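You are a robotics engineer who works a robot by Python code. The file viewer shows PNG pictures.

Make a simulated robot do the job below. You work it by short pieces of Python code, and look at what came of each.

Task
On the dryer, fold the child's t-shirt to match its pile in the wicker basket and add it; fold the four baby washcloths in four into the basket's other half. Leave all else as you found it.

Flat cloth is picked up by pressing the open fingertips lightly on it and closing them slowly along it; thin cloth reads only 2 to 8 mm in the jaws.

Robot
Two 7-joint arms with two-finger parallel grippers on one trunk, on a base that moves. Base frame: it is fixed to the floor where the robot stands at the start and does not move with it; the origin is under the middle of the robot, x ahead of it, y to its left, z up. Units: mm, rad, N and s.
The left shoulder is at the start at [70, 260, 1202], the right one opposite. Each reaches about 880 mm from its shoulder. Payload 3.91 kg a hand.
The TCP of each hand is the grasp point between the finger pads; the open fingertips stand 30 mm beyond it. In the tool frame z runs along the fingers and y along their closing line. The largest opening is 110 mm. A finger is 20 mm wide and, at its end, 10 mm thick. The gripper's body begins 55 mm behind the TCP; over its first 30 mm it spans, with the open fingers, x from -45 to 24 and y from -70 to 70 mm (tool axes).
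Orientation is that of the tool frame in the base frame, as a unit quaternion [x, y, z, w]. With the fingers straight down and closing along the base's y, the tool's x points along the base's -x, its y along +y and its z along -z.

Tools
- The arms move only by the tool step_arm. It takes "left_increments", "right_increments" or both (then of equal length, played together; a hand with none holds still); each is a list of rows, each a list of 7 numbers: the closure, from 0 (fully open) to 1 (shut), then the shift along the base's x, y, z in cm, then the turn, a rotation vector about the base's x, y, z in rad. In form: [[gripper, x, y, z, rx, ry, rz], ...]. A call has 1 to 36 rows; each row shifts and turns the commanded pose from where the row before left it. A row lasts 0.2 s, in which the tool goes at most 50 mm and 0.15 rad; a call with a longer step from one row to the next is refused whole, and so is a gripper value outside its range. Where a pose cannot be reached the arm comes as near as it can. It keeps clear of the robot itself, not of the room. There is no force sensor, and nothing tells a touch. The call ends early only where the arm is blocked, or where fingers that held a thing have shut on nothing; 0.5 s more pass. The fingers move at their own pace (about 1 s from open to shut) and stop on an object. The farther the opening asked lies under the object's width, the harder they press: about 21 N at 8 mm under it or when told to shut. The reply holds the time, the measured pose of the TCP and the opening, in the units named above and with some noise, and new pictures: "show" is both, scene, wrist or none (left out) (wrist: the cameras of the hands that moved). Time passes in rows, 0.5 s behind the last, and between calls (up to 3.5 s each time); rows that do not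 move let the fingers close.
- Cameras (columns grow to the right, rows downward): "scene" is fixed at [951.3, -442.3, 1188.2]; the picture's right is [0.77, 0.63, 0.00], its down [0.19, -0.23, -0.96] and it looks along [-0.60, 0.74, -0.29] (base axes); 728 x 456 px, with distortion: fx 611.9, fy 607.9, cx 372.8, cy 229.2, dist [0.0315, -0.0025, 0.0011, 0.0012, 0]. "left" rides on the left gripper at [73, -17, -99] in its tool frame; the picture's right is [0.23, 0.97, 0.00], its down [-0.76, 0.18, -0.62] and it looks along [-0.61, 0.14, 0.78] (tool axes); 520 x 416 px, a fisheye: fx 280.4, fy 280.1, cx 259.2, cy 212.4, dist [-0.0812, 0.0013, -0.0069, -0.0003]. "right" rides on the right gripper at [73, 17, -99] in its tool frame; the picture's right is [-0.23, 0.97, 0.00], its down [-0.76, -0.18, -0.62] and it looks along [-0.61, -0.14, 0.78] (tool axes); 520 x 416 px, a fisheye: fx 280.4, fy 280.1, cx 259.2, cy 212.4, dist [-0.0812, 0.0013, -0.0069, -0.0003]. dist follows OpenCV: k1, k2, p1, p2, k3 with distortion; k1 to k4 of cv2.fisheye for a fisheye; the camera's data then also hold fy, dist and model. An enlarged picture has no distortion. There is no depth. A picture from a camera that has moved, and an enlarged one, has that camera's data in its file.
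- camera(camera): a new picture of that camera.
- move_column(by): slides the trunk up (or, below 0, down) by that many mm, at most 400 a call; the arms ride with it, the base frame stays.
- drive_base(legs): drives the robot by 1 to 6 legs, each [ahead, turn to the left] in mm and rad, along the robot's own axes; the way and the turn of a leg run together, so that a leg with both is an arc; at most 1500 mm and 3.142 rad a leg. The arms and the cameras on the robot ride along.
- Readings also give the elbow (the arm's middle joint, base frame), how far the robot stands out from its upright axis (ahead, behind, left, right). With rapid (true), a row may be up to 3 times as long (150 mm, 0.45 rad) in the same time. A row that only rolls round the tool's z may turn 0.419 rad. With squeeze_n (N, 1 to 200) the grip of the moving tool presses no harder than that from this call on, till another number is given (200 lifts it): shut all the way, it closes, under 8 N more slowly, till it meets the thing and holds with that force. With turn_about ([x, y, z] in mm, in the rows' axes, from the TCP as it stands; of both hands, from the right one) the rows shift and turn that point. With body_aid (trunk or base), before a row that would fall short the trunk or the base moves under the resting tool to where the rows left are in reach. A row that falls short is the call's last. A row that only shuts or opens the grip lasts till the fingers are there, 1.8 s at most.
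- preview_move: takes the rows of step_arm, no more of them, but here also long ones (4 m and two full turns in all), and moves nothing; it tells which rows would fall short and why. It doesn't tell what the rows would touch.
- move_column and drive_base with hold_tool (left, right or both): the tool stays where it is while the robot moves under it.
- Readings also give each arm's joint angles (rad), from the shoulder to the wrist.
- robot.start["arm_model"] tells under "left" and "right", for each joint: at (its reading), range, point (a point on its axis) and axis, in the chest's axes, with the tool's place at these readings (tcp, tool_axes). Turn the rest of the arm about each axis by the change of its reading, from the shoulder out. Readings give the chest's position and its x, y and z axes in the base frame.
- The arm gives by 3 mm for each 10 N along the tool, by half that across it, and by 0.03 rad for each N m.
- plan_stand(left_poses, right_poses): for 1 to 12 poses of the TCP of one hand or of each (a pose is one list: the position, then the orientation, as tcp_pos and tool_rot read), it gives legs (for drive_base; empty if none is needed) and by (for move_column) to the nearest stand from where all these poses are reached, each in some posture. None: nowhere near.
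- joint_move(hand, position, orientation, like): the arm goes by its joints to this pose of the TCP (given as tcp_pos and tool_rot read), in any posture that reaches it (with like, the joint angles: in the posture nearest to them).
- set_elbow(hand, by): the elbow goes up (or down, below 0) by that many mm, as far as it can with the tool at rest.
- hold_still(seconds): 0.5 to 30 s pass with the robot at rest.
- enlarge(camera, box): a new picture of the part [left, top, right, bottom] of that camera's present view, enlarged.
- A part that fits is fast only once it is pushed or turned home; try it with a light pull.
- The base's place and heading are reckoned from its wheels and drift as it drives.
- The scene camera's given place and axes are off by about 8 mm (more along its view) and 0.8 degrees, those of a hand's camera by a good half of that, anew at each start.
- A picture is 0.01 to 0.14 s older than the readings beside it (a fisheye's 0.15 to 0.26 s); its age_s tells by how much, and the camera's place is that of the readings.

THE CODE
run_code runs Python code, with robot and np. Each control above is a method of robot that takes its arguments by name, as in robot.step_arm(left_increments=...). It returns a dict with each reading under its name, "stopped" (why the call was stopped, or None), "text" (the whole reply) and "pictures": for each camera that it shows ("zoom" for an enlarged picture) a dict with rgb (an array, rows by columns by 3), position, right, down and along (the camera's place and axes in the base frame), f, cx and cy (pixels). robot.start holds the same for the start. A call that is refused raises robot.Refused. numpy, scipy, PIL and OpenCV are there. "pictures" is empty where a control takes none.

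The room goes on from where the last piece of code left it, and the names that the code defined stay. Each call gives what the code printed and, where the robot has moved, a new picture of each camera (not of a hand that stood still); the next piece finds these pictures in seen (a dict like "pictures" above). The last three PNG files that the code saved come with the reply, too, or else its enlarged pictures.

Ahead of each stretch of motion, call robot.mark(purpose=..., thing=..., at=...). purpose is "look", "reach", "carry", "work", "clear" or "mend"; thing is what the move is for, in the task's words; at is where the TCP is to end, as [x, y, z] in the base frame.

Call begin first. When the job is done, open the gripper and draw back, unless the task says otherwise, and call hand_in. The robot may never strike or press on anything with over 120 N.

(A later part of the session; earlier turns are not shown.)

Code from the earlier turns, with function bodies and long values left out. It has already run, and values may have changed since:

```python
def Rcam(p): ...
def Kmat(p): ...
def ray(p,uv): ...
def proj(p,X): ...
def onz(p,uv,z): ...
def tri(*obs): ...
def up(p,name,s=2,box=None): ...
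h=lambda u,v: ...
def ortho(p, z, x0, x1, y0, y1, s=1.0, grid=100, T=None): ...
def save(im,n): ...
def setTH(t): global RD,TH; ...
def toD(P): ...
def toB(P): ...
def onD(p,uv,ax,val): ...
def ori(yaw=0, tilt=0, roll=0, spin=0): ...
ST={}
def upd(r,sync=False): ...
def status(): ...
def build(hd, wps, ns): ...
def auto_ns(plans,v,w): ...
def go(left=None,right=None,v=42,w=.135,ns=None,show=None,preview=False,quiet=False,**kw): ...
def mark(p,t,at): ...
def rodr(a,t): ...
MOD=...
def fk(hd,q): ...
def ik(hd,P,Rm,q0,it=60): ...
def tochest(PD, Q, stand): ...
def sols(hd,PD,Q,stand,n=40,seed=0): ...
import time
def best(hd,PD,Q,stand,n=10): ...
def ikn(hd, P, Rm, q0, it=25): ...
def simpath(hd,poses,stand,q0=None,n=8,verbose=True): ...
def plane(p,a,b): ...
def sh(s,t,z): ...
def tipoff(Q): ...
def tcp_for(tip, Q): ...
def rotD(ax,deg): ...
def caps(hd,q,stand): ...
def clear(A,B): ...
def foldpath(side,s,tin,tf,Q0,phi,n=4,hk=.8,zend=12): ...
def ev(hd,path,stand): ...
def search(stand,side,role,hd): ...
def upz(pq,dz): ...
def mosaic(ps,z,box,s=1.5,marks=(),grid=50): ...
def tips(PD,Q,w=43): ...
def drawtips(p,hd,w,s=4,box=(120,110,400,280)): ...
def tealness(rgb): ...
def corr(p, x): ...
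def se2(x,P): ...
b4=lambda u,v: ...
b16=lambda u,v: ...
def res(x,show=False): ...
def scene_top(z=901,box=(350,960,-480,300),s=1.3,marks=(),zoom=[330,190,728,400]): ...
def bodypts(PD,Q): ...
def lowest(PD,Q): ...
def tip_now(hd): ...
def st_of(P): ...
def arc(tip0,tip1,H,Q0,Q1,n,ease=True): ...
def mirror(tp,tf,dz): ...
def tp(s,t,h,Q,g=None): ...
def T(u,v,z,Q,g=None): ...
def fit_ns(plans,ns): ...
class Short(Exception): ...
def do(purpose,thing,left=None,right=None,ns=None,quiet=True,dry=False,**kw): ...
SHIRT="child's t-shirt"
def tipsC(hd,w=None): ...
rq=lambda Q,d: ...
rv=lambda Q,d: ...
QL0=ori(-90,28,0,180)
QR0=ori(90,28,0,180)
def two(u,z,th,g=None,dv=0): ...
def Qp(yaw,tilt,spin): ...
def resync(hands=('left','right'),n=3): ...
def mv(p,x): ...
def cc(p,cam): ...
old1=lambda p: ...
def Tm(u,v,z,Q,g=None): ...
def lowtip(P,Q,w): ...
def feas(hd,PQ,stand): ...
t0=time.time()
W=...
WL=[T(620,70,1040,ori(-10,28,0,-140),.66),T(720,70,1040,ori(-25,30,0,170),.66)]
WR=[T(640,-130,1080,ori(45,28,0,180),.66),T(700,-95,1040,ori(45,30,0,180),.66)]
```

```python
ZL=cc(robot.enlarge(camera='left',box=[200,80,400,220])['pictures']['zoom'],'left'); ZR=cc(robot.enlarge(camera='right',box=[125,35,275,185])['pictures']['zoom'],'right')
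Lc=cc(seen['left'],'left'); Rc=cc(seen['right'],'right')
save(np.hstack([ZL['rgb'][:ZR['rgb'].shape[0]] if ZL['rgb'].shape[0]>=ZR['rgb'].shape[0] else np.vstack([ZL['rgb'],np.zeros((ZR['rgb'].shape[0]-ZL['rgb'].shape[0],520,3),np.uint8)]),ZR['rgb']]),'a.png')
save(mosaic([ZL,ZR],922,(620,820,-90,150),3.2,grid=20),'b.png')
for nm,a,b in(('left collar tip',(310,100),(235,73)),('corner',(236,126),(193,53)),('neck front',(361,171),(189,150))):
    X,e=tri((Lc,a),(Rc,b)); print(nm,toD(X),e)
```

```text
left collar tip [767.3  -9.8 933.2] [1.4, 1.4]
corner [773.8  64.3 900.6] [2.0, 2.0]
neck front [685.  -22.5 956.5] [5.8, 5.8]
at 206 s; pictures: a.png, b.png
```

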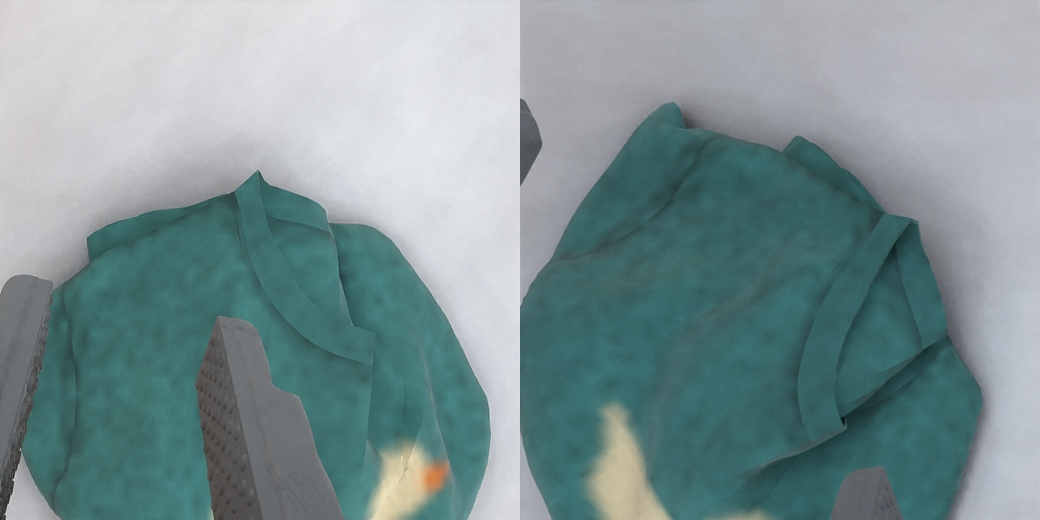

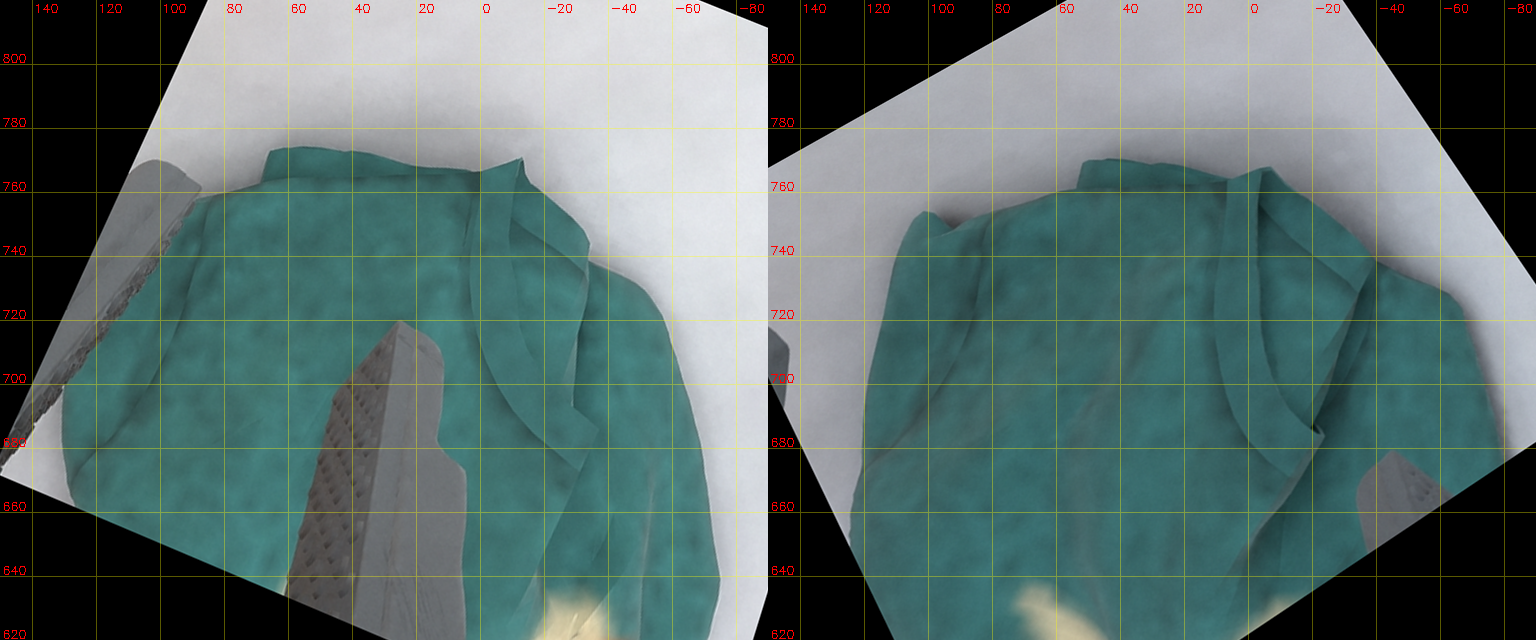

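```python
for nm,a,b in(('armhole pt',(68,285),(715-520,137)),('right sh',(365,224),(980-520,388))):
    X,e=tri((ZL,a),(ZR,b)); print(nm,toD(X),e)
X,e=tri((ZL,(330,222)),(ZR,(947-520,335))); print('right collar',toD(X),e)
for stand in ((50,135,-8,1250),(50,135,-10,1310)):
    print(stand)
    for hd,Q0,v0,u0,v1 in(('left',QL0,80,750,150),('right',QR0,-48,728,-70)):
        simpath(hd,[T(u0,v0,960,rv(Q0,4))[:2],T(u0,v0,910,rv(Q0,4))[:2],T(680,(v0+v1)/2,1080,rv(Q0,-20))[:2],T(700,v1,1250,rv(Q0,-50))[:2],T(810,v1,1370,rv(Q0,-70))[:2],T(640,v1,1130,rv(Q0,-40))[:2],T(480,v1,925,rv(Q0,-10))[:2]],stand)
```

```text
armhole pt [754.8  81.3 920.9] [2.8, 2.8]
right sh [730.9 -58.9 897.7] [1.7, 1.7]
right collar [739.  -37.9 913.2] [0.0, 0.0]
(50, 135, -8, 1250)
   left [752.  87. 990.] worst 0.000 end 0.000 margin 0.31 [ 1.7  0.  -2.3  0.8 -0.6  0.8 -1.8] [ 529.  320. 1279.]
   left [752.  87. 940.] worst 0.000 end 0.000 margin 0.34 [ 1.6 -0.  -2.2  0.6 -0.7  0.8 -2. ] [ 526.  304. 1233.]
   left [ 670.  122. 1108.] worst 0.000 end 0.000 margin 0.50 [ 1.9  0.4 -1.9  1.7 -0.8  0.  -1.7] [ 508.  465. 1364.]
   left [ 677.  157. 1269.] worst 0.000 end 0.000 margin 0.57 [ 2.2  0.5 -1.8  1.9 -0.9 -0.3 -1.8] [ 456.  512. 1442.]
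   left [ 782.  157. 1380.] worst 0.000 end 0.000 margin 0.60 [ 2.2  0.5 -1.8  1.6 -0.7 -0.3 -2.2] [ 459.  495. 1448.]
   left [ 621.  157. 1153.] worst 0.000 end 0.000 margin 0.37 [ 2.   0.5 -1.9  2.1 -0.9 -0.4 -1.6] [ 481.  510. 1398.]
   left [475. 157. 955.] worst 0.000 end 0.000 margin 0.22 [ 1.7  0.5 -2.   2.3 -0.8 -0.5 -1.4] [ 519.  488. 1271.]
   right [730. -55. 990.] worst 0.000 end 0.000 margin 0.17 [ 1.7 -0.  -2.4  0.5 -0.7  1.1 -2.2] [ 461. -159. 1259.]
   right [730. -55. 940.] worst 0.000 end 0.000 margin 0.13 [ 1.5 -0.1 -2.4  0.4 -0.6  1.2 -2.2] [ 461. -146. 1214.]
   right [ 670.  -66. 1108.] worst 0.000 end 0.000 margin 0.36 [ 1.8  0.5 -1.8  1.5 -0.9  0.3 -2.2] [ 395. -332. 1334.]
   right [ 677.  -77. 1269.] worst 0.000 end 0.000 margin 0.58 [ 2.   0.6 -1.7  1.7 -0.8 -0.  -2.3] [ 342. -375. 1385.]
   right [ 782.  -77. 1380.] worst 0.000 end 0.000 margin 0.40 [ 2.   0.5 -1.7  1.3 -0.6 -0.  -2.6] [ 372. -328. 1400.]
   right [ 621.  -77. 1153.] worst 0.000 end 0.000 margin 0.46 [ 1.9  0.7 -1.7  2.  -0.8 -0.1 -2.2] [ 340. -397. 1338.]
   right [475. -77. 955.] worst 0.000 end 0.000 margin 0.38 [ 1.6  0.8 -1.9  2.1 -0.8 -0.1 -2. ] [ 343. -409. 1249.]
(50, 135, -10, 1310)
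   left [752.  87. 990.] worst 0.000 end 0.000 margin 0.32 [ 1.6  0.1 -2.2  0.8 -0.6  0.8 -1.8] [ 538.  318. 1300.]
   left [752.  87. 940.] worst 0.000 end 0.000 margin 0.34 [ 1.5  0.  -2.2  0.6 -0.7  0.8 -2. ] [ 529.  294. 1250.]
   left [ 670.  122. 1108.] worst 0.000 end 0.000 margin 0.53 [ 1.8  0.5 -1.9  1.8 -0.8 -0.1 -1.8] [ 527.  467. 1380.]
   left [ 677.  157. 1269.] worst 0.000 end 0.000 margin 0.48 [ 2.1  0.6 -1.8  2.  -0.9 -0.4 -1.8] [ 484.  516. 1461.]
   left [ 782.  157. 1380.] worst 0.000 end 0.000 margin 0.51 [ 2.1  0.6 -1.8  1.7 -0.6 -0.5 -2.3] [ 484.  509. 1468.]
   left [ 621.  157. 1153.] worst 0.000 end 0.000 margin 0.33 [ 1.9  0.6 -1.9  2.2 -0.9 -0.6 -1.7] [ 507.  508. 1407.]
   left [475. 157. 955.] worst 0.000 end 0.000 margin 0.26 [ 1.5  0.5 -2.   2.2 -0.7 -0.6 -1.6] [ 524.  492. 1268.]
   right [730. -55. 990.] worst 0.001 end 0.001 margin 0.00 [ 1.5 -0.1 -2.6  0.3 -0.3  1.2 -1.9] [ 449. -142. 1254.]
   right [730. -55. 940.] worst 0.073 end 0.063 margin 0.00 [ 1.3 -0.2 -2.6  0.  -0.4  1.4 -2.1] [ 442. -142. 1217.]
   right [ 670.  -66. 1108.] worst 0.454 end 0.454 margin 0.00 [ 1.7 -0.4 -2.5  0.  -1.5  1.2 -3. ] [ 438.  -29. 1321.]
   right [ 677.  -77. 1269.] worst 0.657 end 0.657 margin 0.00 [ 2.  -0.4 -2.3  0.  -1.5  1.  -3. ] [ 415.  -21. 1432.]
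   right [ 782.  -77. 1380.] worst 0.790 end 0.790 margin 0.00 [ 2.2 -0.4 -2.2  0.  -1.5  0.8 -3. ] [ 377.   -9. 1501.]
   right [ 621.  -77. 1153.] worst 0.709 end 0.709 margin 0.00 [ 1.8 -0.4 -2.3  0.  -1.5  1.  -3. ] [ 434.  -26. 1363.]
   right [475. -77. 955.] worst 0.713 end 0.713 margin 0.00 [ 1.3 -0.4 -2.6  0.  -1.5  1.3 -3. ] [ 420.  -29. 1197.]
at 206 s; pictures: none, as the robot has not moved
```

```python
robot.mark(purpose='mend',thing=SHIRT,at=[float(x) for x in toB([745,80,940])])
r=robot.drive_base(legs=[[0,float(np.radians(11.7))]],hold_tool='both'); upd(r,True)
r=robot.move_column(by=-60); upd(r,True); status(); resync()
do('mend',SHIRT,left=[T(745,80,962,rv(QL0,4),.69)],right=[T(722,-48,955,rv(QR0,4),.69)],quiet=False); print(ST['chest axes'])
Lc=cc(robot.camera(camera='left')['pictures']['left'],'left'); Rc=cc(robot.camera(camera='right')['pictures']['right'],'right')
save(np.hstack([mosaic([Lc],920,(640,820,-90,150),3.2,tipsC('left'),grid=20),mosaic([Rc],907,(640,820,-110,130),3.2,tipsC('right'),grid=20)]),'a.png')
```

```text
left D [ 712.    73.4 1009.8] err [0. 0. 0.] rot err 0.000 w 38.2 elb [ 522.  329. 1341.] q [1.85, 0.06, -2.14, 1.44, -0.83, -0.12, -0.62]
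right D [ 696.8 -100.9 1011.3] err [0. 0. 0.] rot err 0.000 w 38.6 elb [ 413. -318. 1316.] q [1.8, 0.45, -2.08, 1.45, -0.66, 0.18, -1.38]
base D [ 52.5 136. ] head -7.5 chest z 1250.8 t 210.7 stopped None
left resync shift [1.2 0.6 0.7] 0.001
right resync shift [-0.8  1.2 -0.7] 0.001
left D [745.9  86.1 991.5] err [-1.2 -0.9 -0.7] rot err 0.006 w 35.1 elb [ 531.  328. 1292.] q [1.74, 0.05, -2.32, 0.89, -0.48, 0.8, -1.68]
right D [724.2 -55.6 985.1] err [ 0.1 -0.5 -0.1] rot err 0.006 w 35.5 elb [ 462. -186. 1278.] q [1.7, 0.06, -2.4, 0.74, -0.53, 1.04, -2.04]
base D [ 52.5 136. ] head -7.5 chest z 1250.5 t 213.6 stopped None
[[0.922, 0.3872, -0.0002], [-0.3872, 0.922, 0.0001], [0.0002, 0.0, 1.0]]
at 214 s; pictures: scene, right, left, a.png
```

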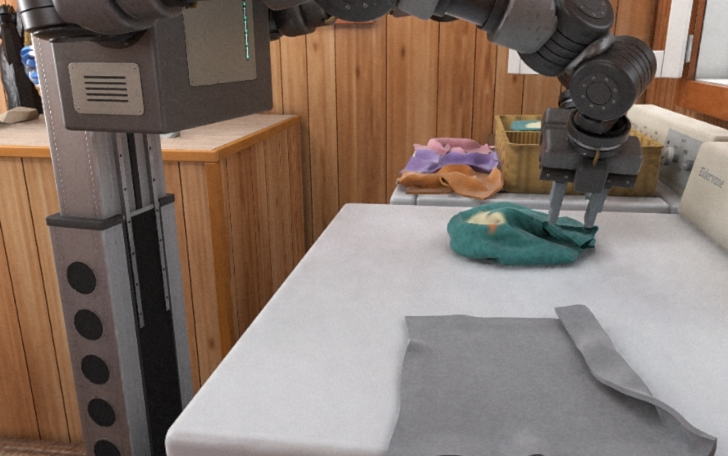

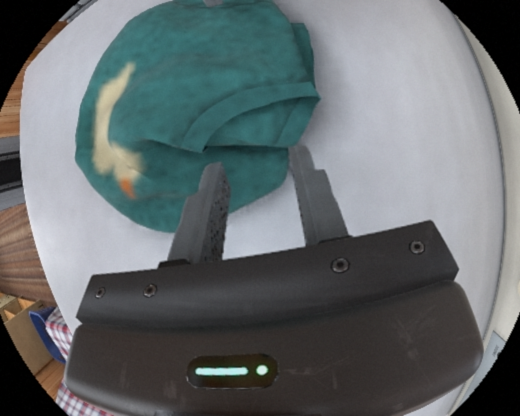

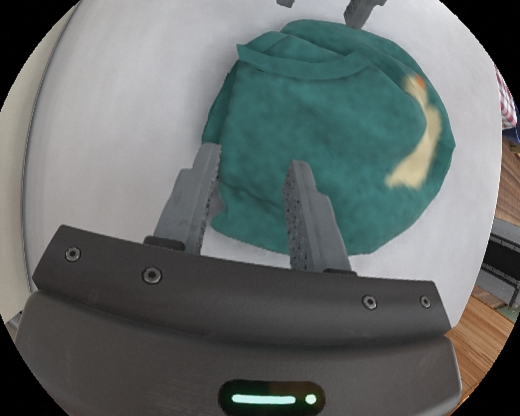

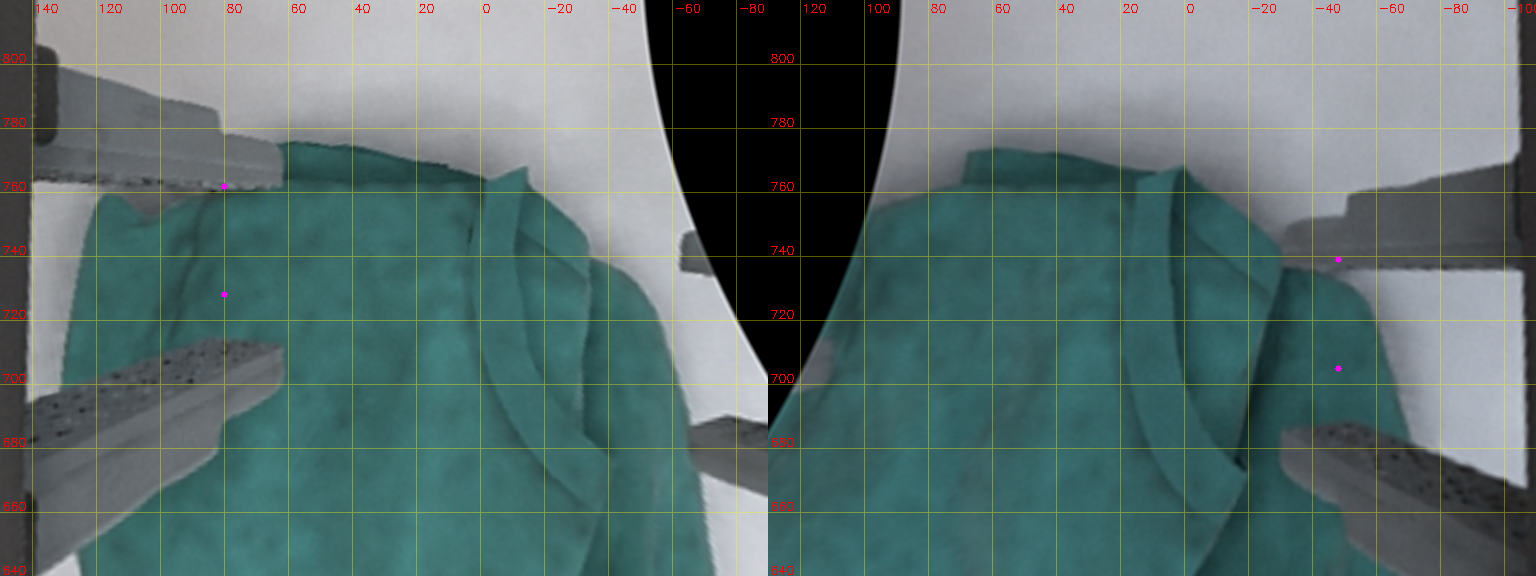

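```python
QLs,QRs=rv(QL0,4),rv(QR0,4)
do('mend',SHIRT,left=[T(745,82,930,QLs,.68),T(745,82,911,QLs,.68)],right=[T(722,-48,925,QRs,.68),T(722,-48,903.5,QRs,.68)],ns=[2,2],quiet=False)
do('mend',SHIRT,left=[T(739,82,910,QLs,1),(None,None,1)],right=[T(715,-48,903.5,QRs,1),(None,None,1)],ns=[6,2],quiet=False)
do('mend',SHIRT,left=[T(725,90,960,rv(QL0,-4)),T(690,112,1020,rv(QL0,-12))],right=[T(708,-52,955,rv(QR0,-4)),T(680,-68,1018,rv(QR0,-12))],ns=[3,3],quiet=False)
z=robot.enlarge(camera='scene',box=[420,100,680,290])
```

```text
left D [745.6  88.3 940.3] err [-1.5 -0.7 -0.9] rot err 0.006 w 35.1 elb [ 533.  321. 1251.] q [1.63, 0.04, -2.29, 0.81, -0.51, 0.77, -1.77]
right D [723.8 -55.7 934.2] err [-0.4 -0.7  0.5] rot err 0.006 w 34.7 elb [ 465. -176. 1237.] q [1.6, 0.03, -2.43, 0.65, -0.48, 1.04, -2.05]
base D [ 52.5 136. ] head -7.5 chest z 1250.1 t 215.4 stopped None
left D [740.   88.1 939.6] err [-1.1 -0.9 -0.6] rot err 0.005 w 2.0 elb [ 533.  326. 1255.] q [1.64, 0.05, -2.28, 0.85, -0.52, 0.74, -1.76]
right D [717.4 -55.8 935. ] err [ 0.3 -0.8  1.3] rot err 0.005 w 7.4 elb [ 464. -188. 1246.] q [1.62, 0.07, -2.4, 0.73, -0.49, 0.98, -2.05]
base D [ 52.5 136.1] head -7.5 chest z 1250.1 t 222.3 stopped None
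left D [ 681.7  118.  1048.9] err [-2.  -1.  -0.7] rot err 0.006 w 2.0 elb [ 516.  432. 1367.] q [1.94, 0.33, -2.16, 1.6, -0.56, 0.21, -1.67]
right D [ 673.3  -75.9 1048.1] err [-0.4 -0.9  0.5] rot err 0.004 w 3.5 elb [ 411. -306. 1352.] q [1.91, 0.41, -2.17, 1.44, -0.58, 0.47, -2.07]
base D [ 52.5 136. ] head -7.5 chest z 1250.5 t 224.7 stopped None
at 225 s; pictures: scene, right, left, 326_zoom.png
```

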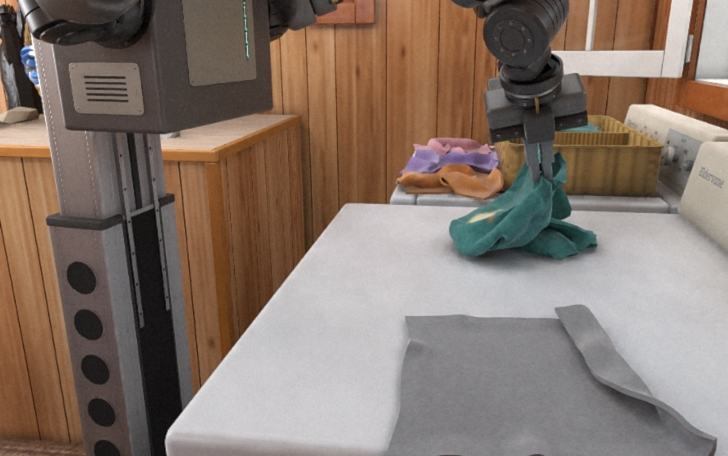

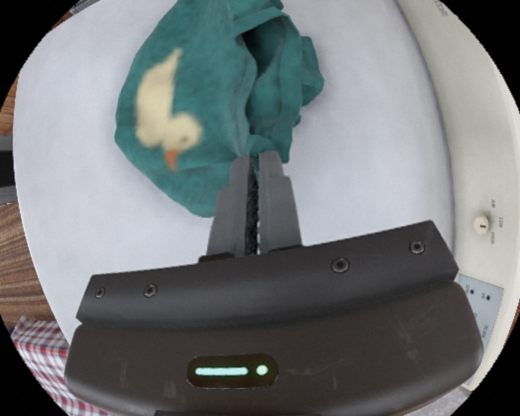

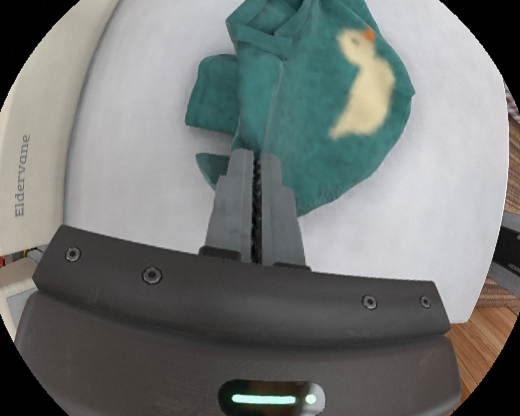

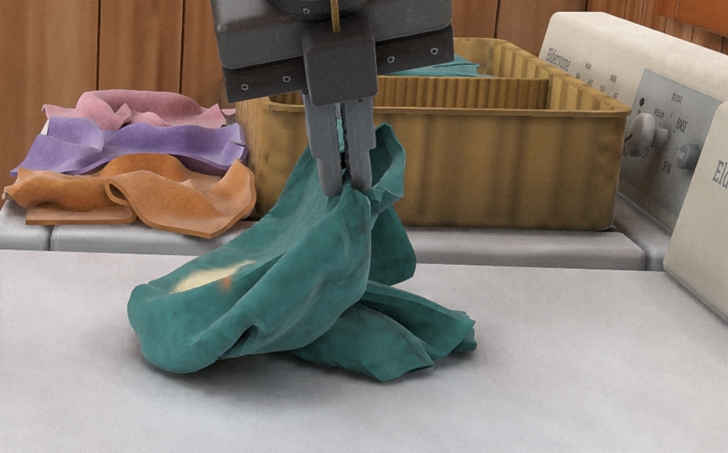

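```python
def two2(u,z,th,vl=142,vr=-73,g=None): return T(u,vl,z,rv(QL0,th),g),T(u-8,vr,z,rv(QR0,th),g)
W=[two2(670,1120,-28,130,-72),two2(700,1250,-50),two2(780,1375,-68)]
do('mend',SHIRT,left=[w[0] for w in W],right=[w[1] for w in W],ns=[4,5,5],quiet=False)
z=robot.enlarge(camera='scene',box=[400,0,728,290])
```

```text
left D [ 750.9  148.4 1384.7] err [-1.  -0.6 -1.6] rot err 0.006 w 2.0 elb [ 425.  481. 1502.] q [2.4, 0.43, -2.09, 1.69, -0.57, -0.26, -2.0]
right D [ 744.4  -81.  1384.9] err [ 0.4 -1.  -1.4] rot err 0.003 w 3.5 elb [ 333. -340. 1455.] q [2.25, 0.54, -1.99, 1.52, -0.4, 0.02, -2.35]
base D [ 52.5 136. ] head -7.5 chest z 1251.4 t 228.9 stopped None
at 229 s; pictures: scene, right, left, 330_zoom.png
```

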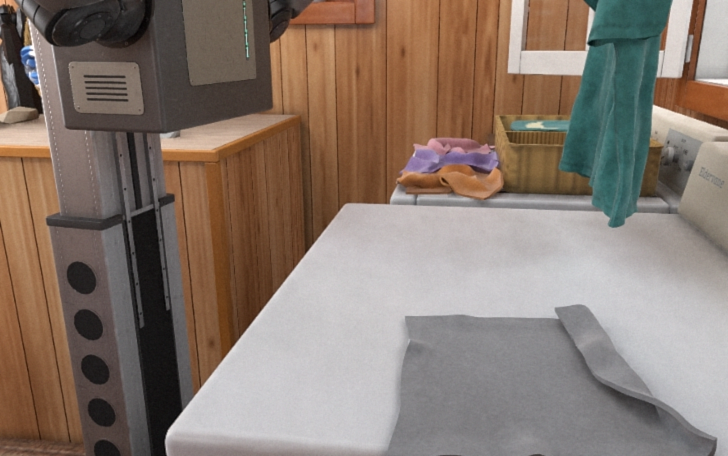

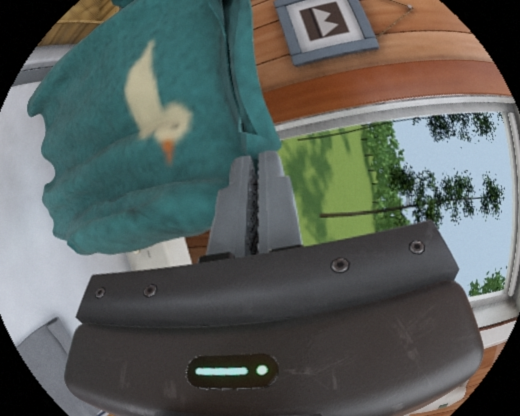

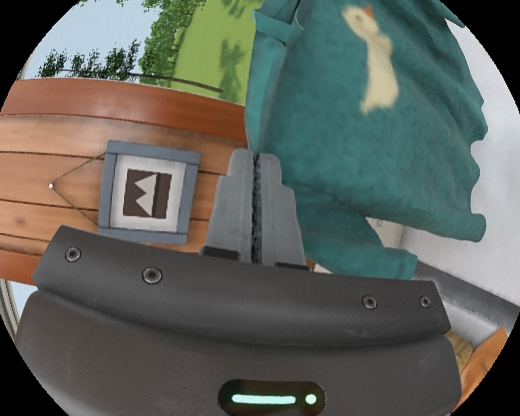

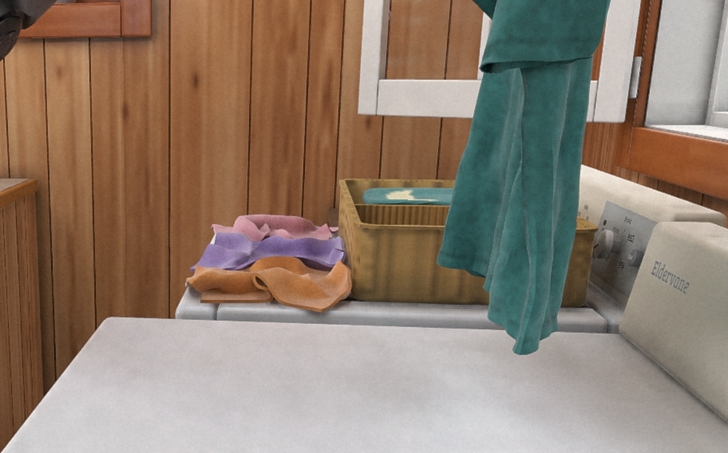

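```python
def two3(u,z,th,du,dz=0,vl=142,vr=-73,g=None): return T(u+du,vl,z+dz,rv(QL0,th),g),T(u,vr,z,rv(QR0,th),g)
W=[two3(795,1355,-68,5,-20),two3(745,1275,-60,10,-20),two3(610,1110,-42,18,-15),two3(500,975,-24,26,-6),two3(438,922,-12,30,0)]
do('mend',SHIRT,left=[w[0] for w in W],right=[w[1] for w in W],ns=[2,3,6,6,4],quiet=False)
p,im=scene_top(); save(p['rgb'],'a.png'); save(im,'b.png')
```

```text
left D [461.  147.9 949.8] err [-0.7 -1.2 -1.8] rot err 0.003 w 2.0 elb [ 528.  446. 1306.] q [1.77, 0.37, -2.2, 2.33, -0.59, -0.57, -1.39]
right D [431.9 -80.2 951.5] err [ 0.2 -0.2 -0.1] rot err 0.006 w 3.1 elb [ 342. -414. 1283.] q [1.74, 0.76, -2.16, 2.32, -0.59, -0.27, -2.0]
base D [ 52.5 136. ] head -7.5 chest z 1251.9 t 237.9 stopped None
at 238 s; pictures: scene, right, left, a.png, b.png
```

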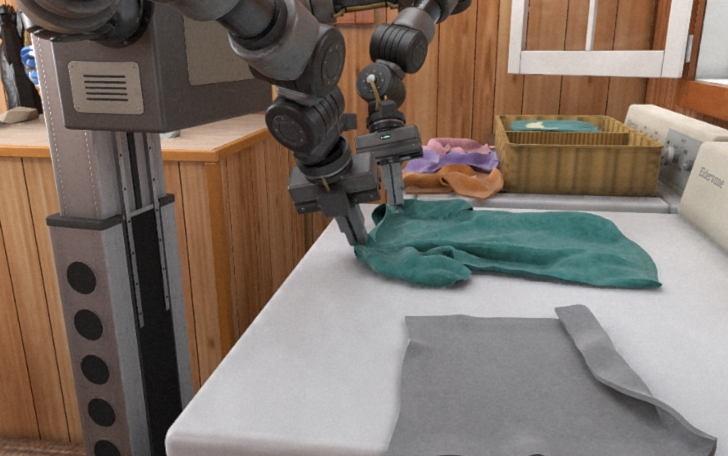

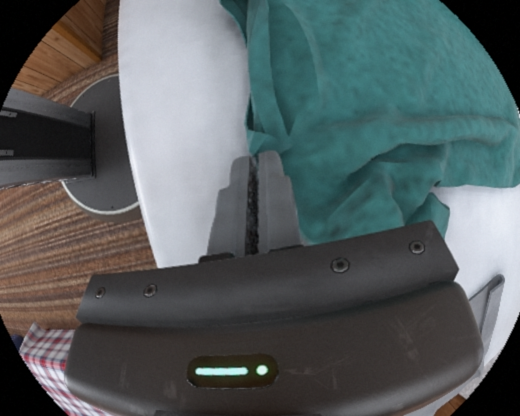

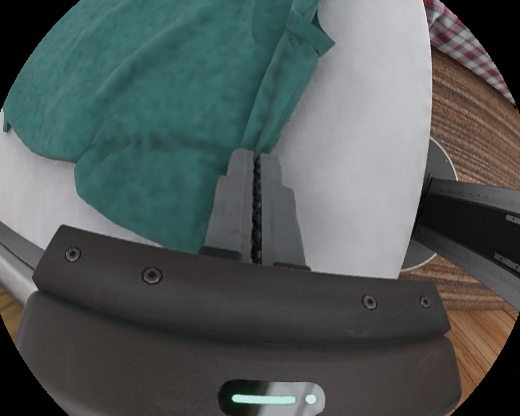

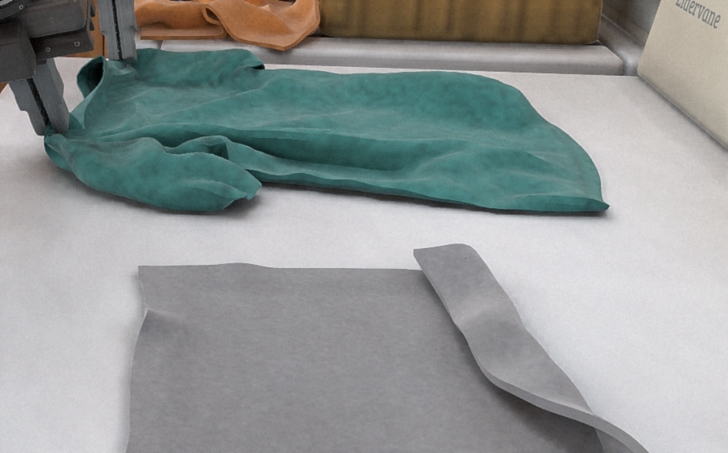

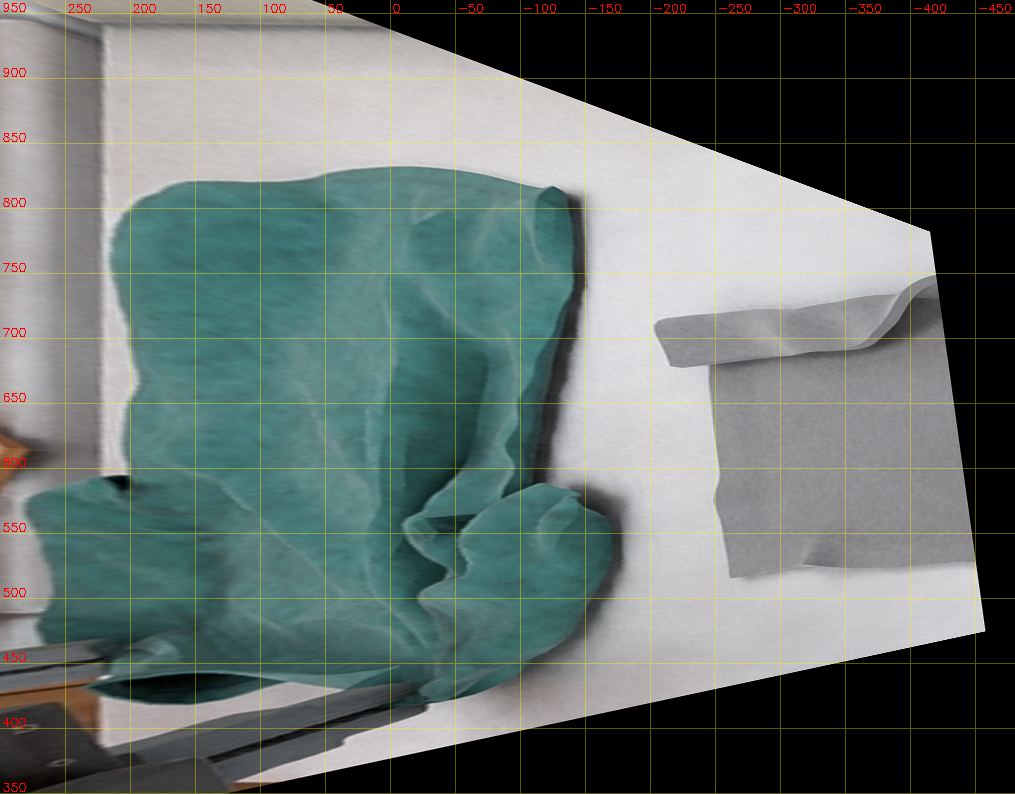

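```python
W=[two3(430,912,-12,30,0,146,-76),two3(422,913,-12,30,0,146,-76,.76),two3(425,965,-8,30,0,152,-84,.66)]
do('mend',SHIRT,left=[W[0][0]],right=[W[0][1]],ns=[2])
WL=[w[0] for w in W[1:]]+[T(620,175,1070,ori(-55,30,0,180),.66)]; WR=[w[1] for w in W[1:]]+[T(610,-150,1070,ori(50,28,0,180),.66)]
do('clear',SHIRT,left=WL,right=WR,ns=[3,2,6],quiet=False)
ZL=cc(robot.enlarge(camera='left',box=[60,0,500,270])['pictures']['zoom'],'left'); ZR=cc(robot.enlarge(camera='right',box=[30,0,460,270])['pictures']['zoom'],'right')
Lc=cc(seen['left'],'left'); Rc=cc(robot.camera(camera='right')['pictures']['right'],'right'); Lc=cc(robot.camera(camera='left')['pictures']['left'],'left')
p,im=scene_top(zoom=[330,170,690,320]); save(p['rgb'],'a.png'); save(mosaic([Lc,Rc],906,(380,880,-240,280),1.5),'b.png')
```

```text
left D [ 613.   180.7 1099. ] err [-2.4 -0.9 -1. ] rot err 0.004 w 37.4 elb [ 476.  497. 1422.] q [2.14, 0.5, -2.16, 2.01, -0.68, -0.0, -0.88]
right D [ 604.4 -155.9 1100.7] err [-1.1 -0.5  0.5] rot err 0.004 w 37.1 elb [ 335. -390. 1383.] q [2.06, 0.69, -2.09, 1.8, -0.79, 0.26, -1.38]
base D [ 52.5 136. ] head -7.5 chest z 1250.8 t 241.9 stopped None
at 242 s; pictures: scene, right, left, a.png, b.png
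```

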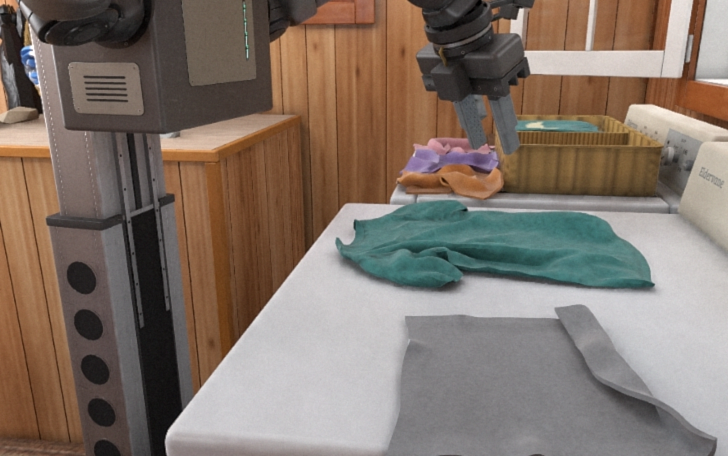

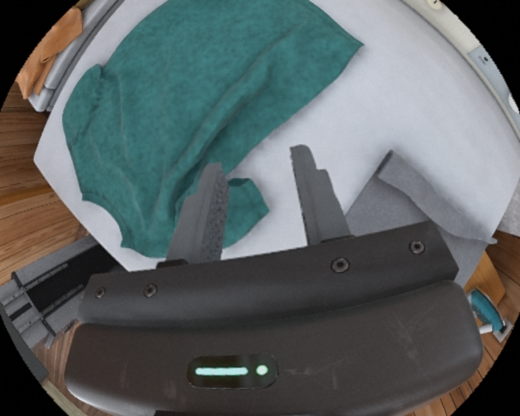

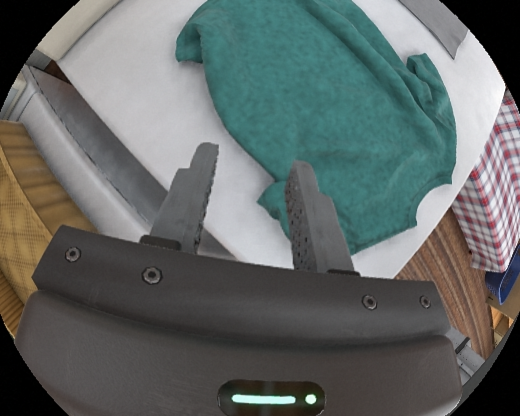

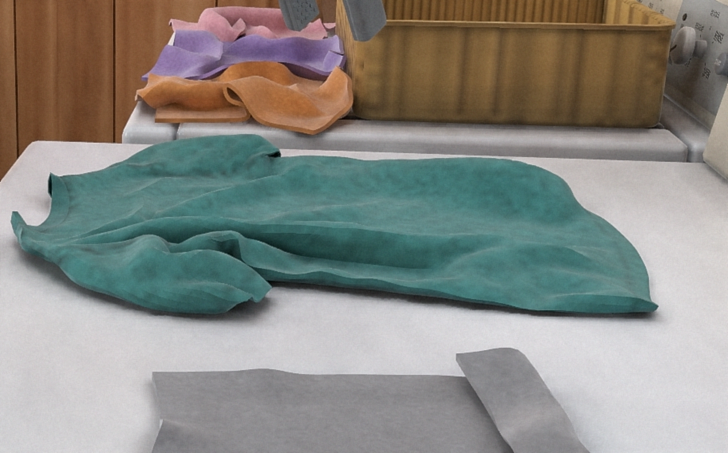

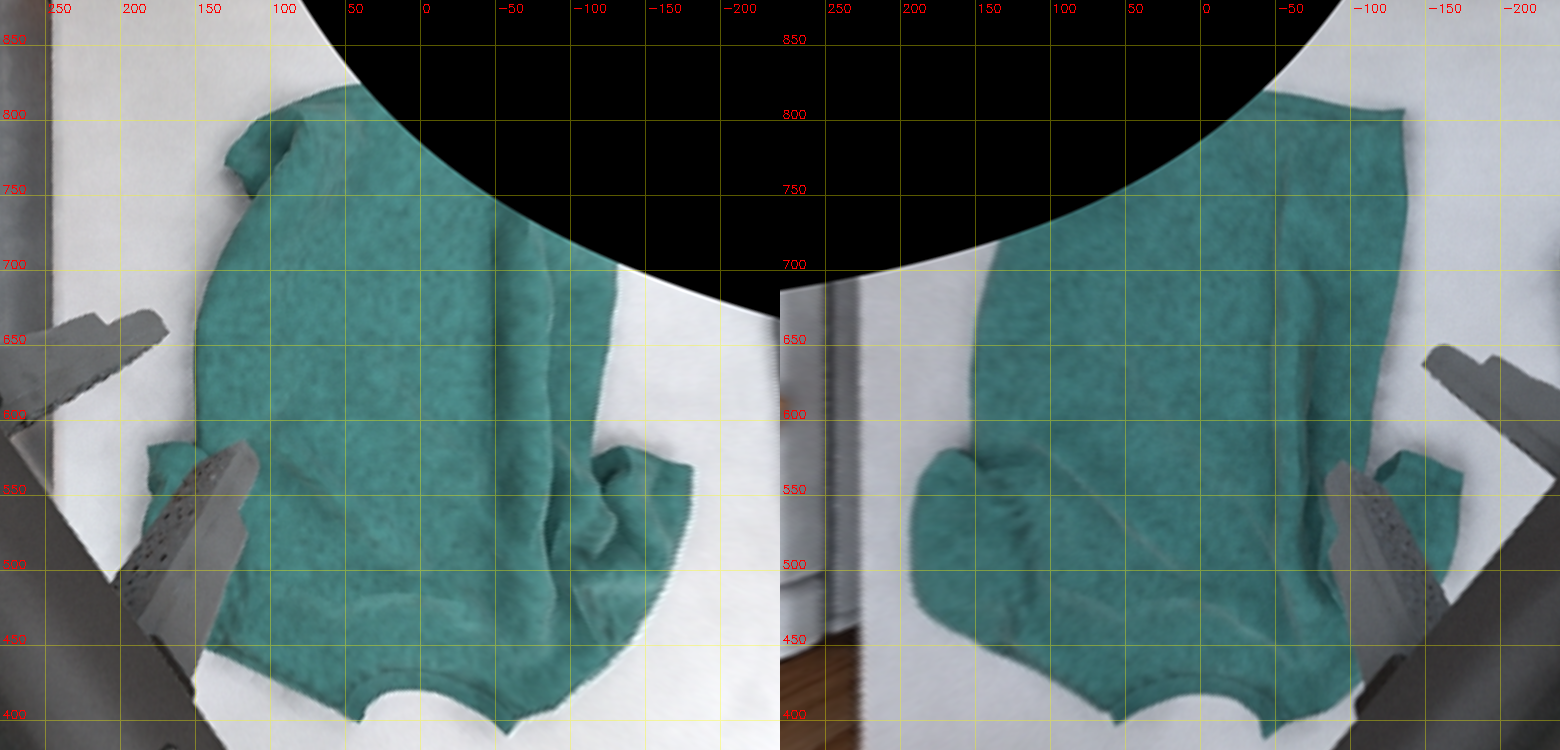

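```python
QhL=ori(-8,26,-6,180); QhR=ori(2,30,6,180)
do('mend',SHIRT,left=[T(700,160,1020,ori(-30,28,-3,180),.66),T(762,125,975,QhL,.66)],right=[T(720,-140,1010,ori(25,29,3,180),.7),T(790,-123,955,QhR,.72)],ns=[4,4],quiet=False)
ZL=cc(robot.enlarge(camera='left',box=[150,90,390,280])['pictures']['zoom'],'left'); ZR=cc(robot.enlarge(camera='right',box=[130,70,390,280])['pictures']['zoom'],'right')
save(ZL['rgb'],'a.png')
save(np.hstack([mosaic([ZL],908,(680,860,30,190),3.2,tipsC('left'),grid=20),mosaic([ZR],903,(680,860,-180,-20),3.2,tipsC('right'),grid=20)]),'b.png')
```

```text
left D [ 754.8  127.8 1003.3] err [-1.8 -1.1 -2. ] rot err 0.003 w 37.4 elb [ 527.  356. 1331.] q [1.83, 0.13, -2.17, 1.31, -0.83, 0.0, -0.35]
right D [ 782.  -126.5  984.2] err [-0.1 -0.1 -0.6] rot err 0.005 w 31.2 elb [ 446. -255. 1280.] q [1.69, 0.26, -2.05, 1.07, -0.75, 0.05, -0.85]
base D [ 52.5 136.1] head -7.5 chest z 1250.9 t 243.9 stopped None
at 244 s; pictures: scene, right, left, a.png, b.png
```

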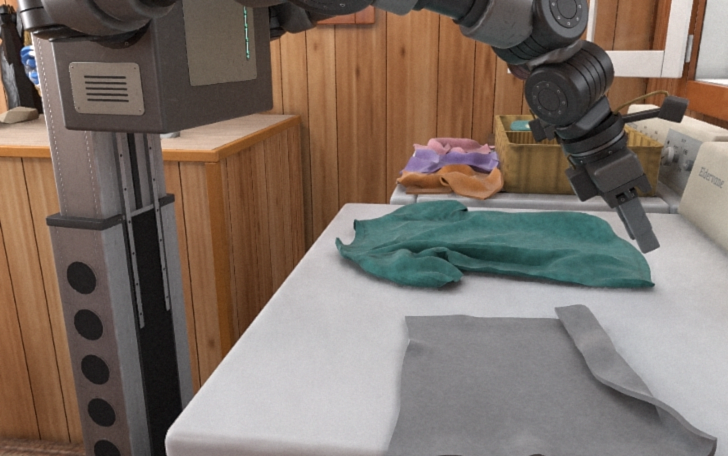

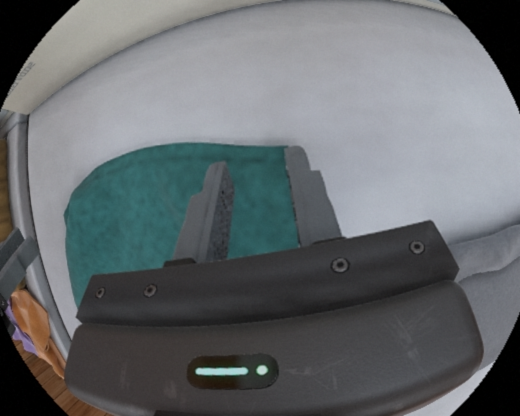

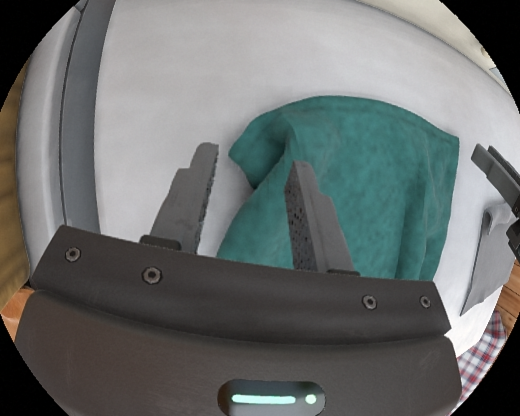

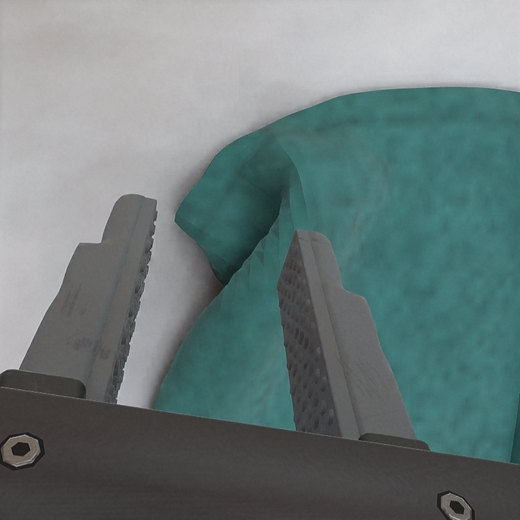

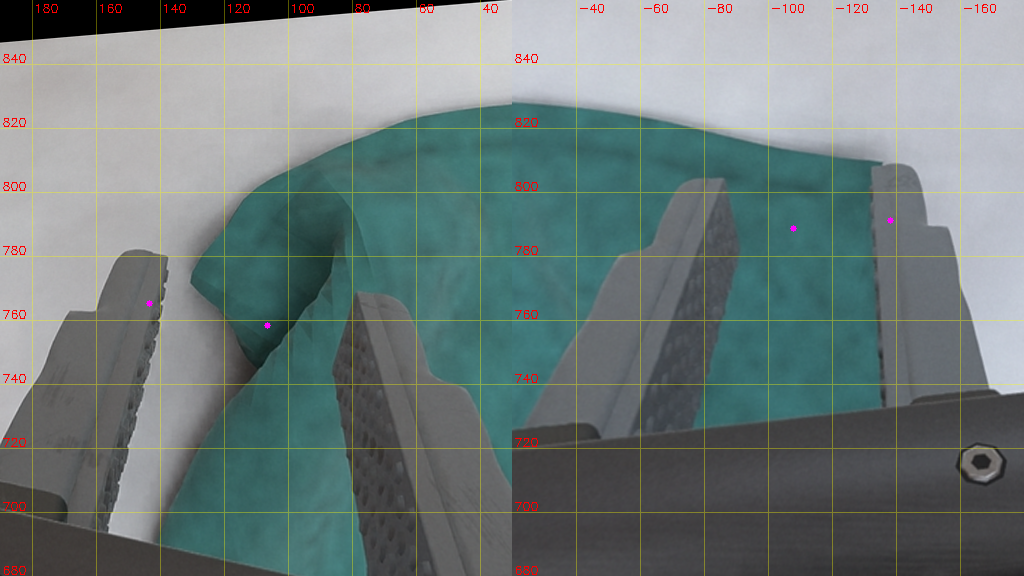

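```python
resync()
do('mend',SHIRT,left=[T(774,120,920,QhL,.72),T(774,120,900.5,QhL,.72)],right=[T(795,-123,915,QhR,.72),T(795,-123,900.5,QhR,.72)],ns=[3,2],quiet=False)
do('mend',SHIRT,left=[T(774,113,901,QhL,1),(None,None,1)],right=[T(795,-115,901,QhR,1),(None,None,1)],ns=[6,2],quiet=False)
if min(ST['left_width'],ST['right_width'])>1.2:
    QhL2=ori(-4,30,-16,180); QhR2=ori(2,33,16,180)
    do('mend',SHIRT,left=[T(795,125,930,QhL),T(822,138,935,QhL2),T(838,141,915,QhL2)],right=[T(805,-126,925,QhR),T(824,-137,932,QhR2),T(838,-140,915,QhR2)],ns=[2,2,3],quiet=False)
p,im=scene_top(zoom=[330,170,728,330]); save(p['rgb'],'a.png'); save(im,'b.png')
```

```text
left resync shift [-0.7 -0.4 -1.5] 0.003
right resync shift [-0.8  1.  -1.2] 0.003
left D [767.9 123.3 933. ] err [-0.7 -0.6  2.2] rot err 0.004 w 32.4 elb [ 535.  342. 1267.] q [1.66, 0.1, -2.14, 1.15, -0.79, -0.06, -0.46]
right D [ 787.3 -127.9  932.4] err [ 0.2 -1.5  2.1] rot err 0.003 w 31.2 elb [ 451. -243. 1241.] q [1.59, 0.23, -2.07, 0.96, -0.68, 0.04, -0.89]
base D [ 52.5 136. ] head -7.5 chest z 1250.2 t 245.4 stopped None
left D [767.7 116.5 932.7] err [-0.9 -0.5  1.4] rot err 0.008 w 2.3 elb [ 534.  338. 1266.] q [1.66, 0.09, -2.13, 1.14, -0.79, -0.06, -0.46]
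right D [ 787.5 -119.4  932.4] err [ 0.3 -1.   1.6] rot err 0.005 w 3.5 elb [ 452. -239. 1241.] q [1.59, 0.21, -2.06, 0.97, -0.68, 0.04, -0.89]
base D [ 52.5 136. ] head -7.5 chest z 1249.9 t 248.0 stopped None
left D [830.7 147.5 944.5] err [-0.4 -2.3  0.5] rot err 0.006 w 2.7 elb [ 537.  372. 1248.] q [1.61, 0.18, -2.11, 0.97, -0.59, 0.06, -0.63]
right D [ 829.9 -148.8  944.1] err [ 0.6 -0.2  0.6] rot err 0.004 w 3.5 elb [ 454. -226. 1216.] q [1.52, 0.18, -2.07, 0.6, -0.54, 0.39, -1.06]
base D [ 52.5 136.1] head -7.5 chest z 1249.9 t 249.9 stopped None
at 250 s; pictures: scene, right, left, a.png, b.png
```

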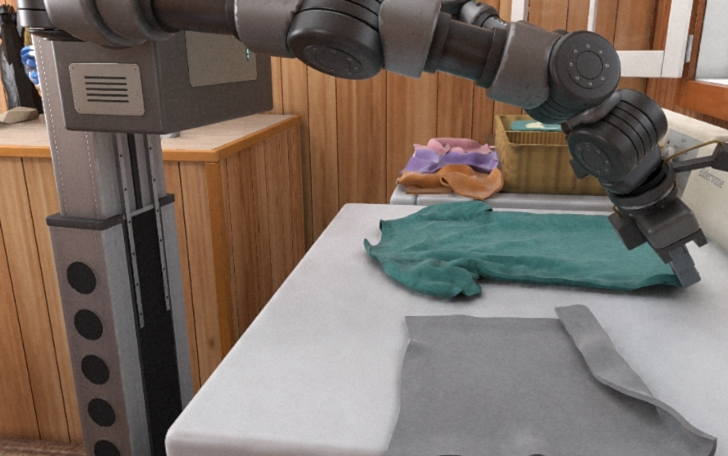

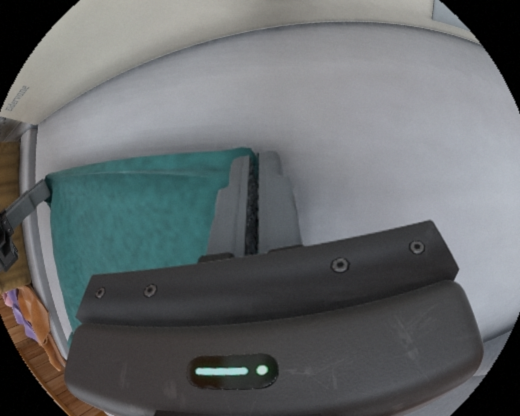

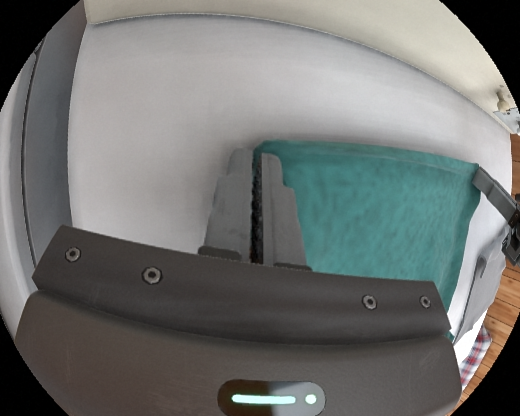

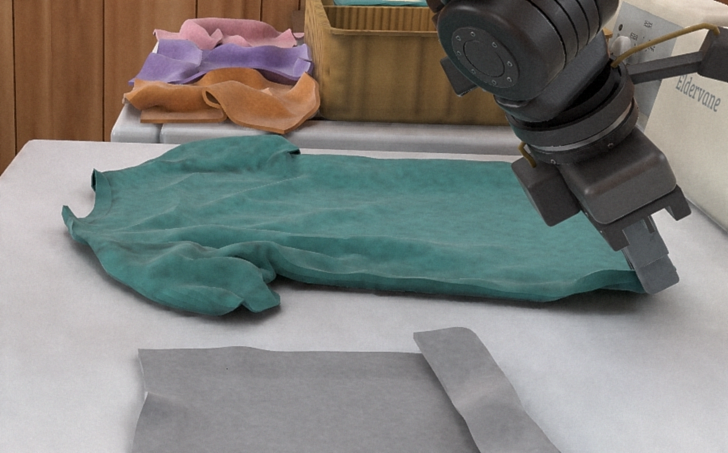

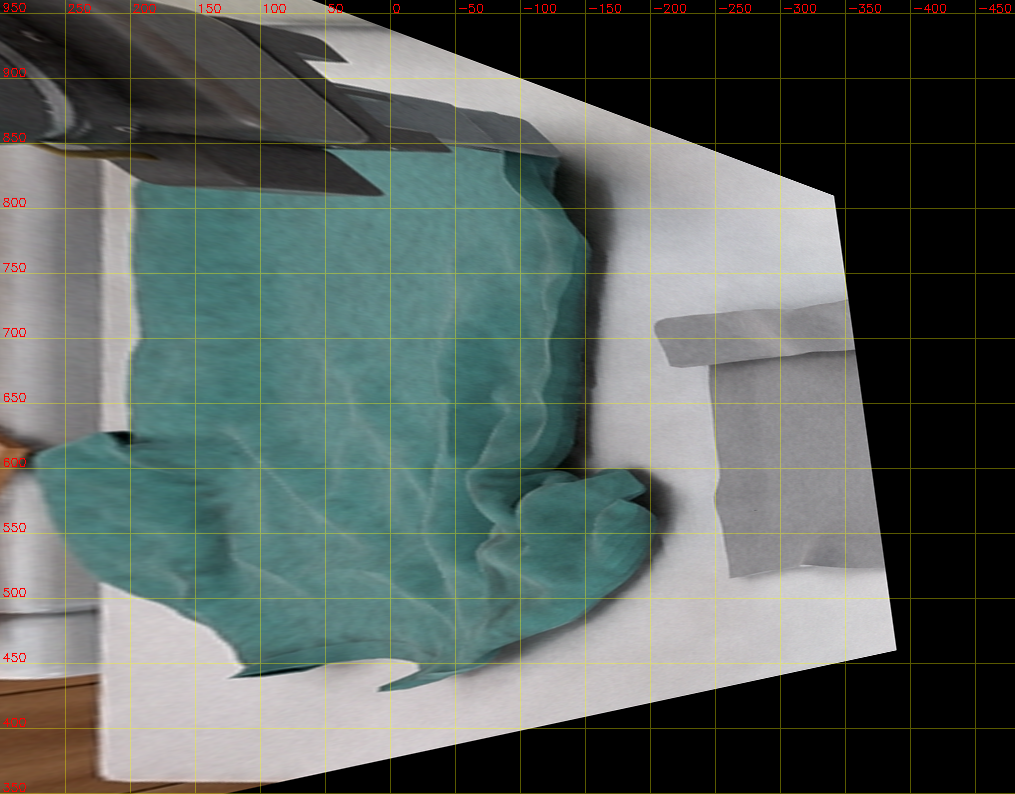

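```python
QsL=ori(-5,8,-6,180); QsR=ori(5,10,6,180)
do('clear',SHIRT,left=[T(838,143,908,QhL2,1),T(838,152,909,QhL2,.78),T(825,178,955,QhL,.7)],right=[T(838,-142,908,QhR2,1),T(838,-151,909,QhR2,.78),T(825,-177,955,QhR,.7)],ns=[1,3,2])
do('mend',SHIRT,left=[T(700,195,1000,ori(-6,18,-6,180),.68),T(590,195,975,QsL,.68)],right=[T(700,-190,1000,ori(4,20,6,180),.68),T(575,-190,975,QsR,.68)],ns=[4,4],quiet=False)
ZL=cc(robot.enlarge(camera='left',box=[130,20,420,270])['pictures']['zoom'],'left'); ZR=cc(robot.enlarge(camera='right',box=[100,20,390,270])['pictures']['zoom'],'right')
ZA=cc(robot.enlarge(camera='scene',box=[370,235,520,320])['pictures']['zoom'],'scene')
save(np.hstack([mosaic([ZL],908,(460,680,90,260),3.2,tipsC('left'),grid=20),mosaic([ZR],908,(460,680,-260,-90),3.2,tipsC('right'),grid=20)]),'b.png'); save(ZA['rgb'],'a.png')
```

```text
left D [ 592.6  196.  1006.1] err [-1.5 -1.8  0.4] rot err 0.004 w 35.9 elb [ 518.  444. 1350.] q [1.88, 0.37, -2.0, 1.89, -1.07, 0.04, -0.03]
right D [ 579.  -194.3 1006.1] err [ 1.1 -1.4  0.3] rot err 0.003 w 35.5 elb [ 367. -375. 1338.] q [1.89, 0.63, -2.06, 1.77, -1.03, 0.12, -0.67]
base D [ 52.5 136. ] head -7.5 chest z 1251.3 t 254.4 stopped None
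at 254 s; pictures: scene, right, left, b.png, a.png
```

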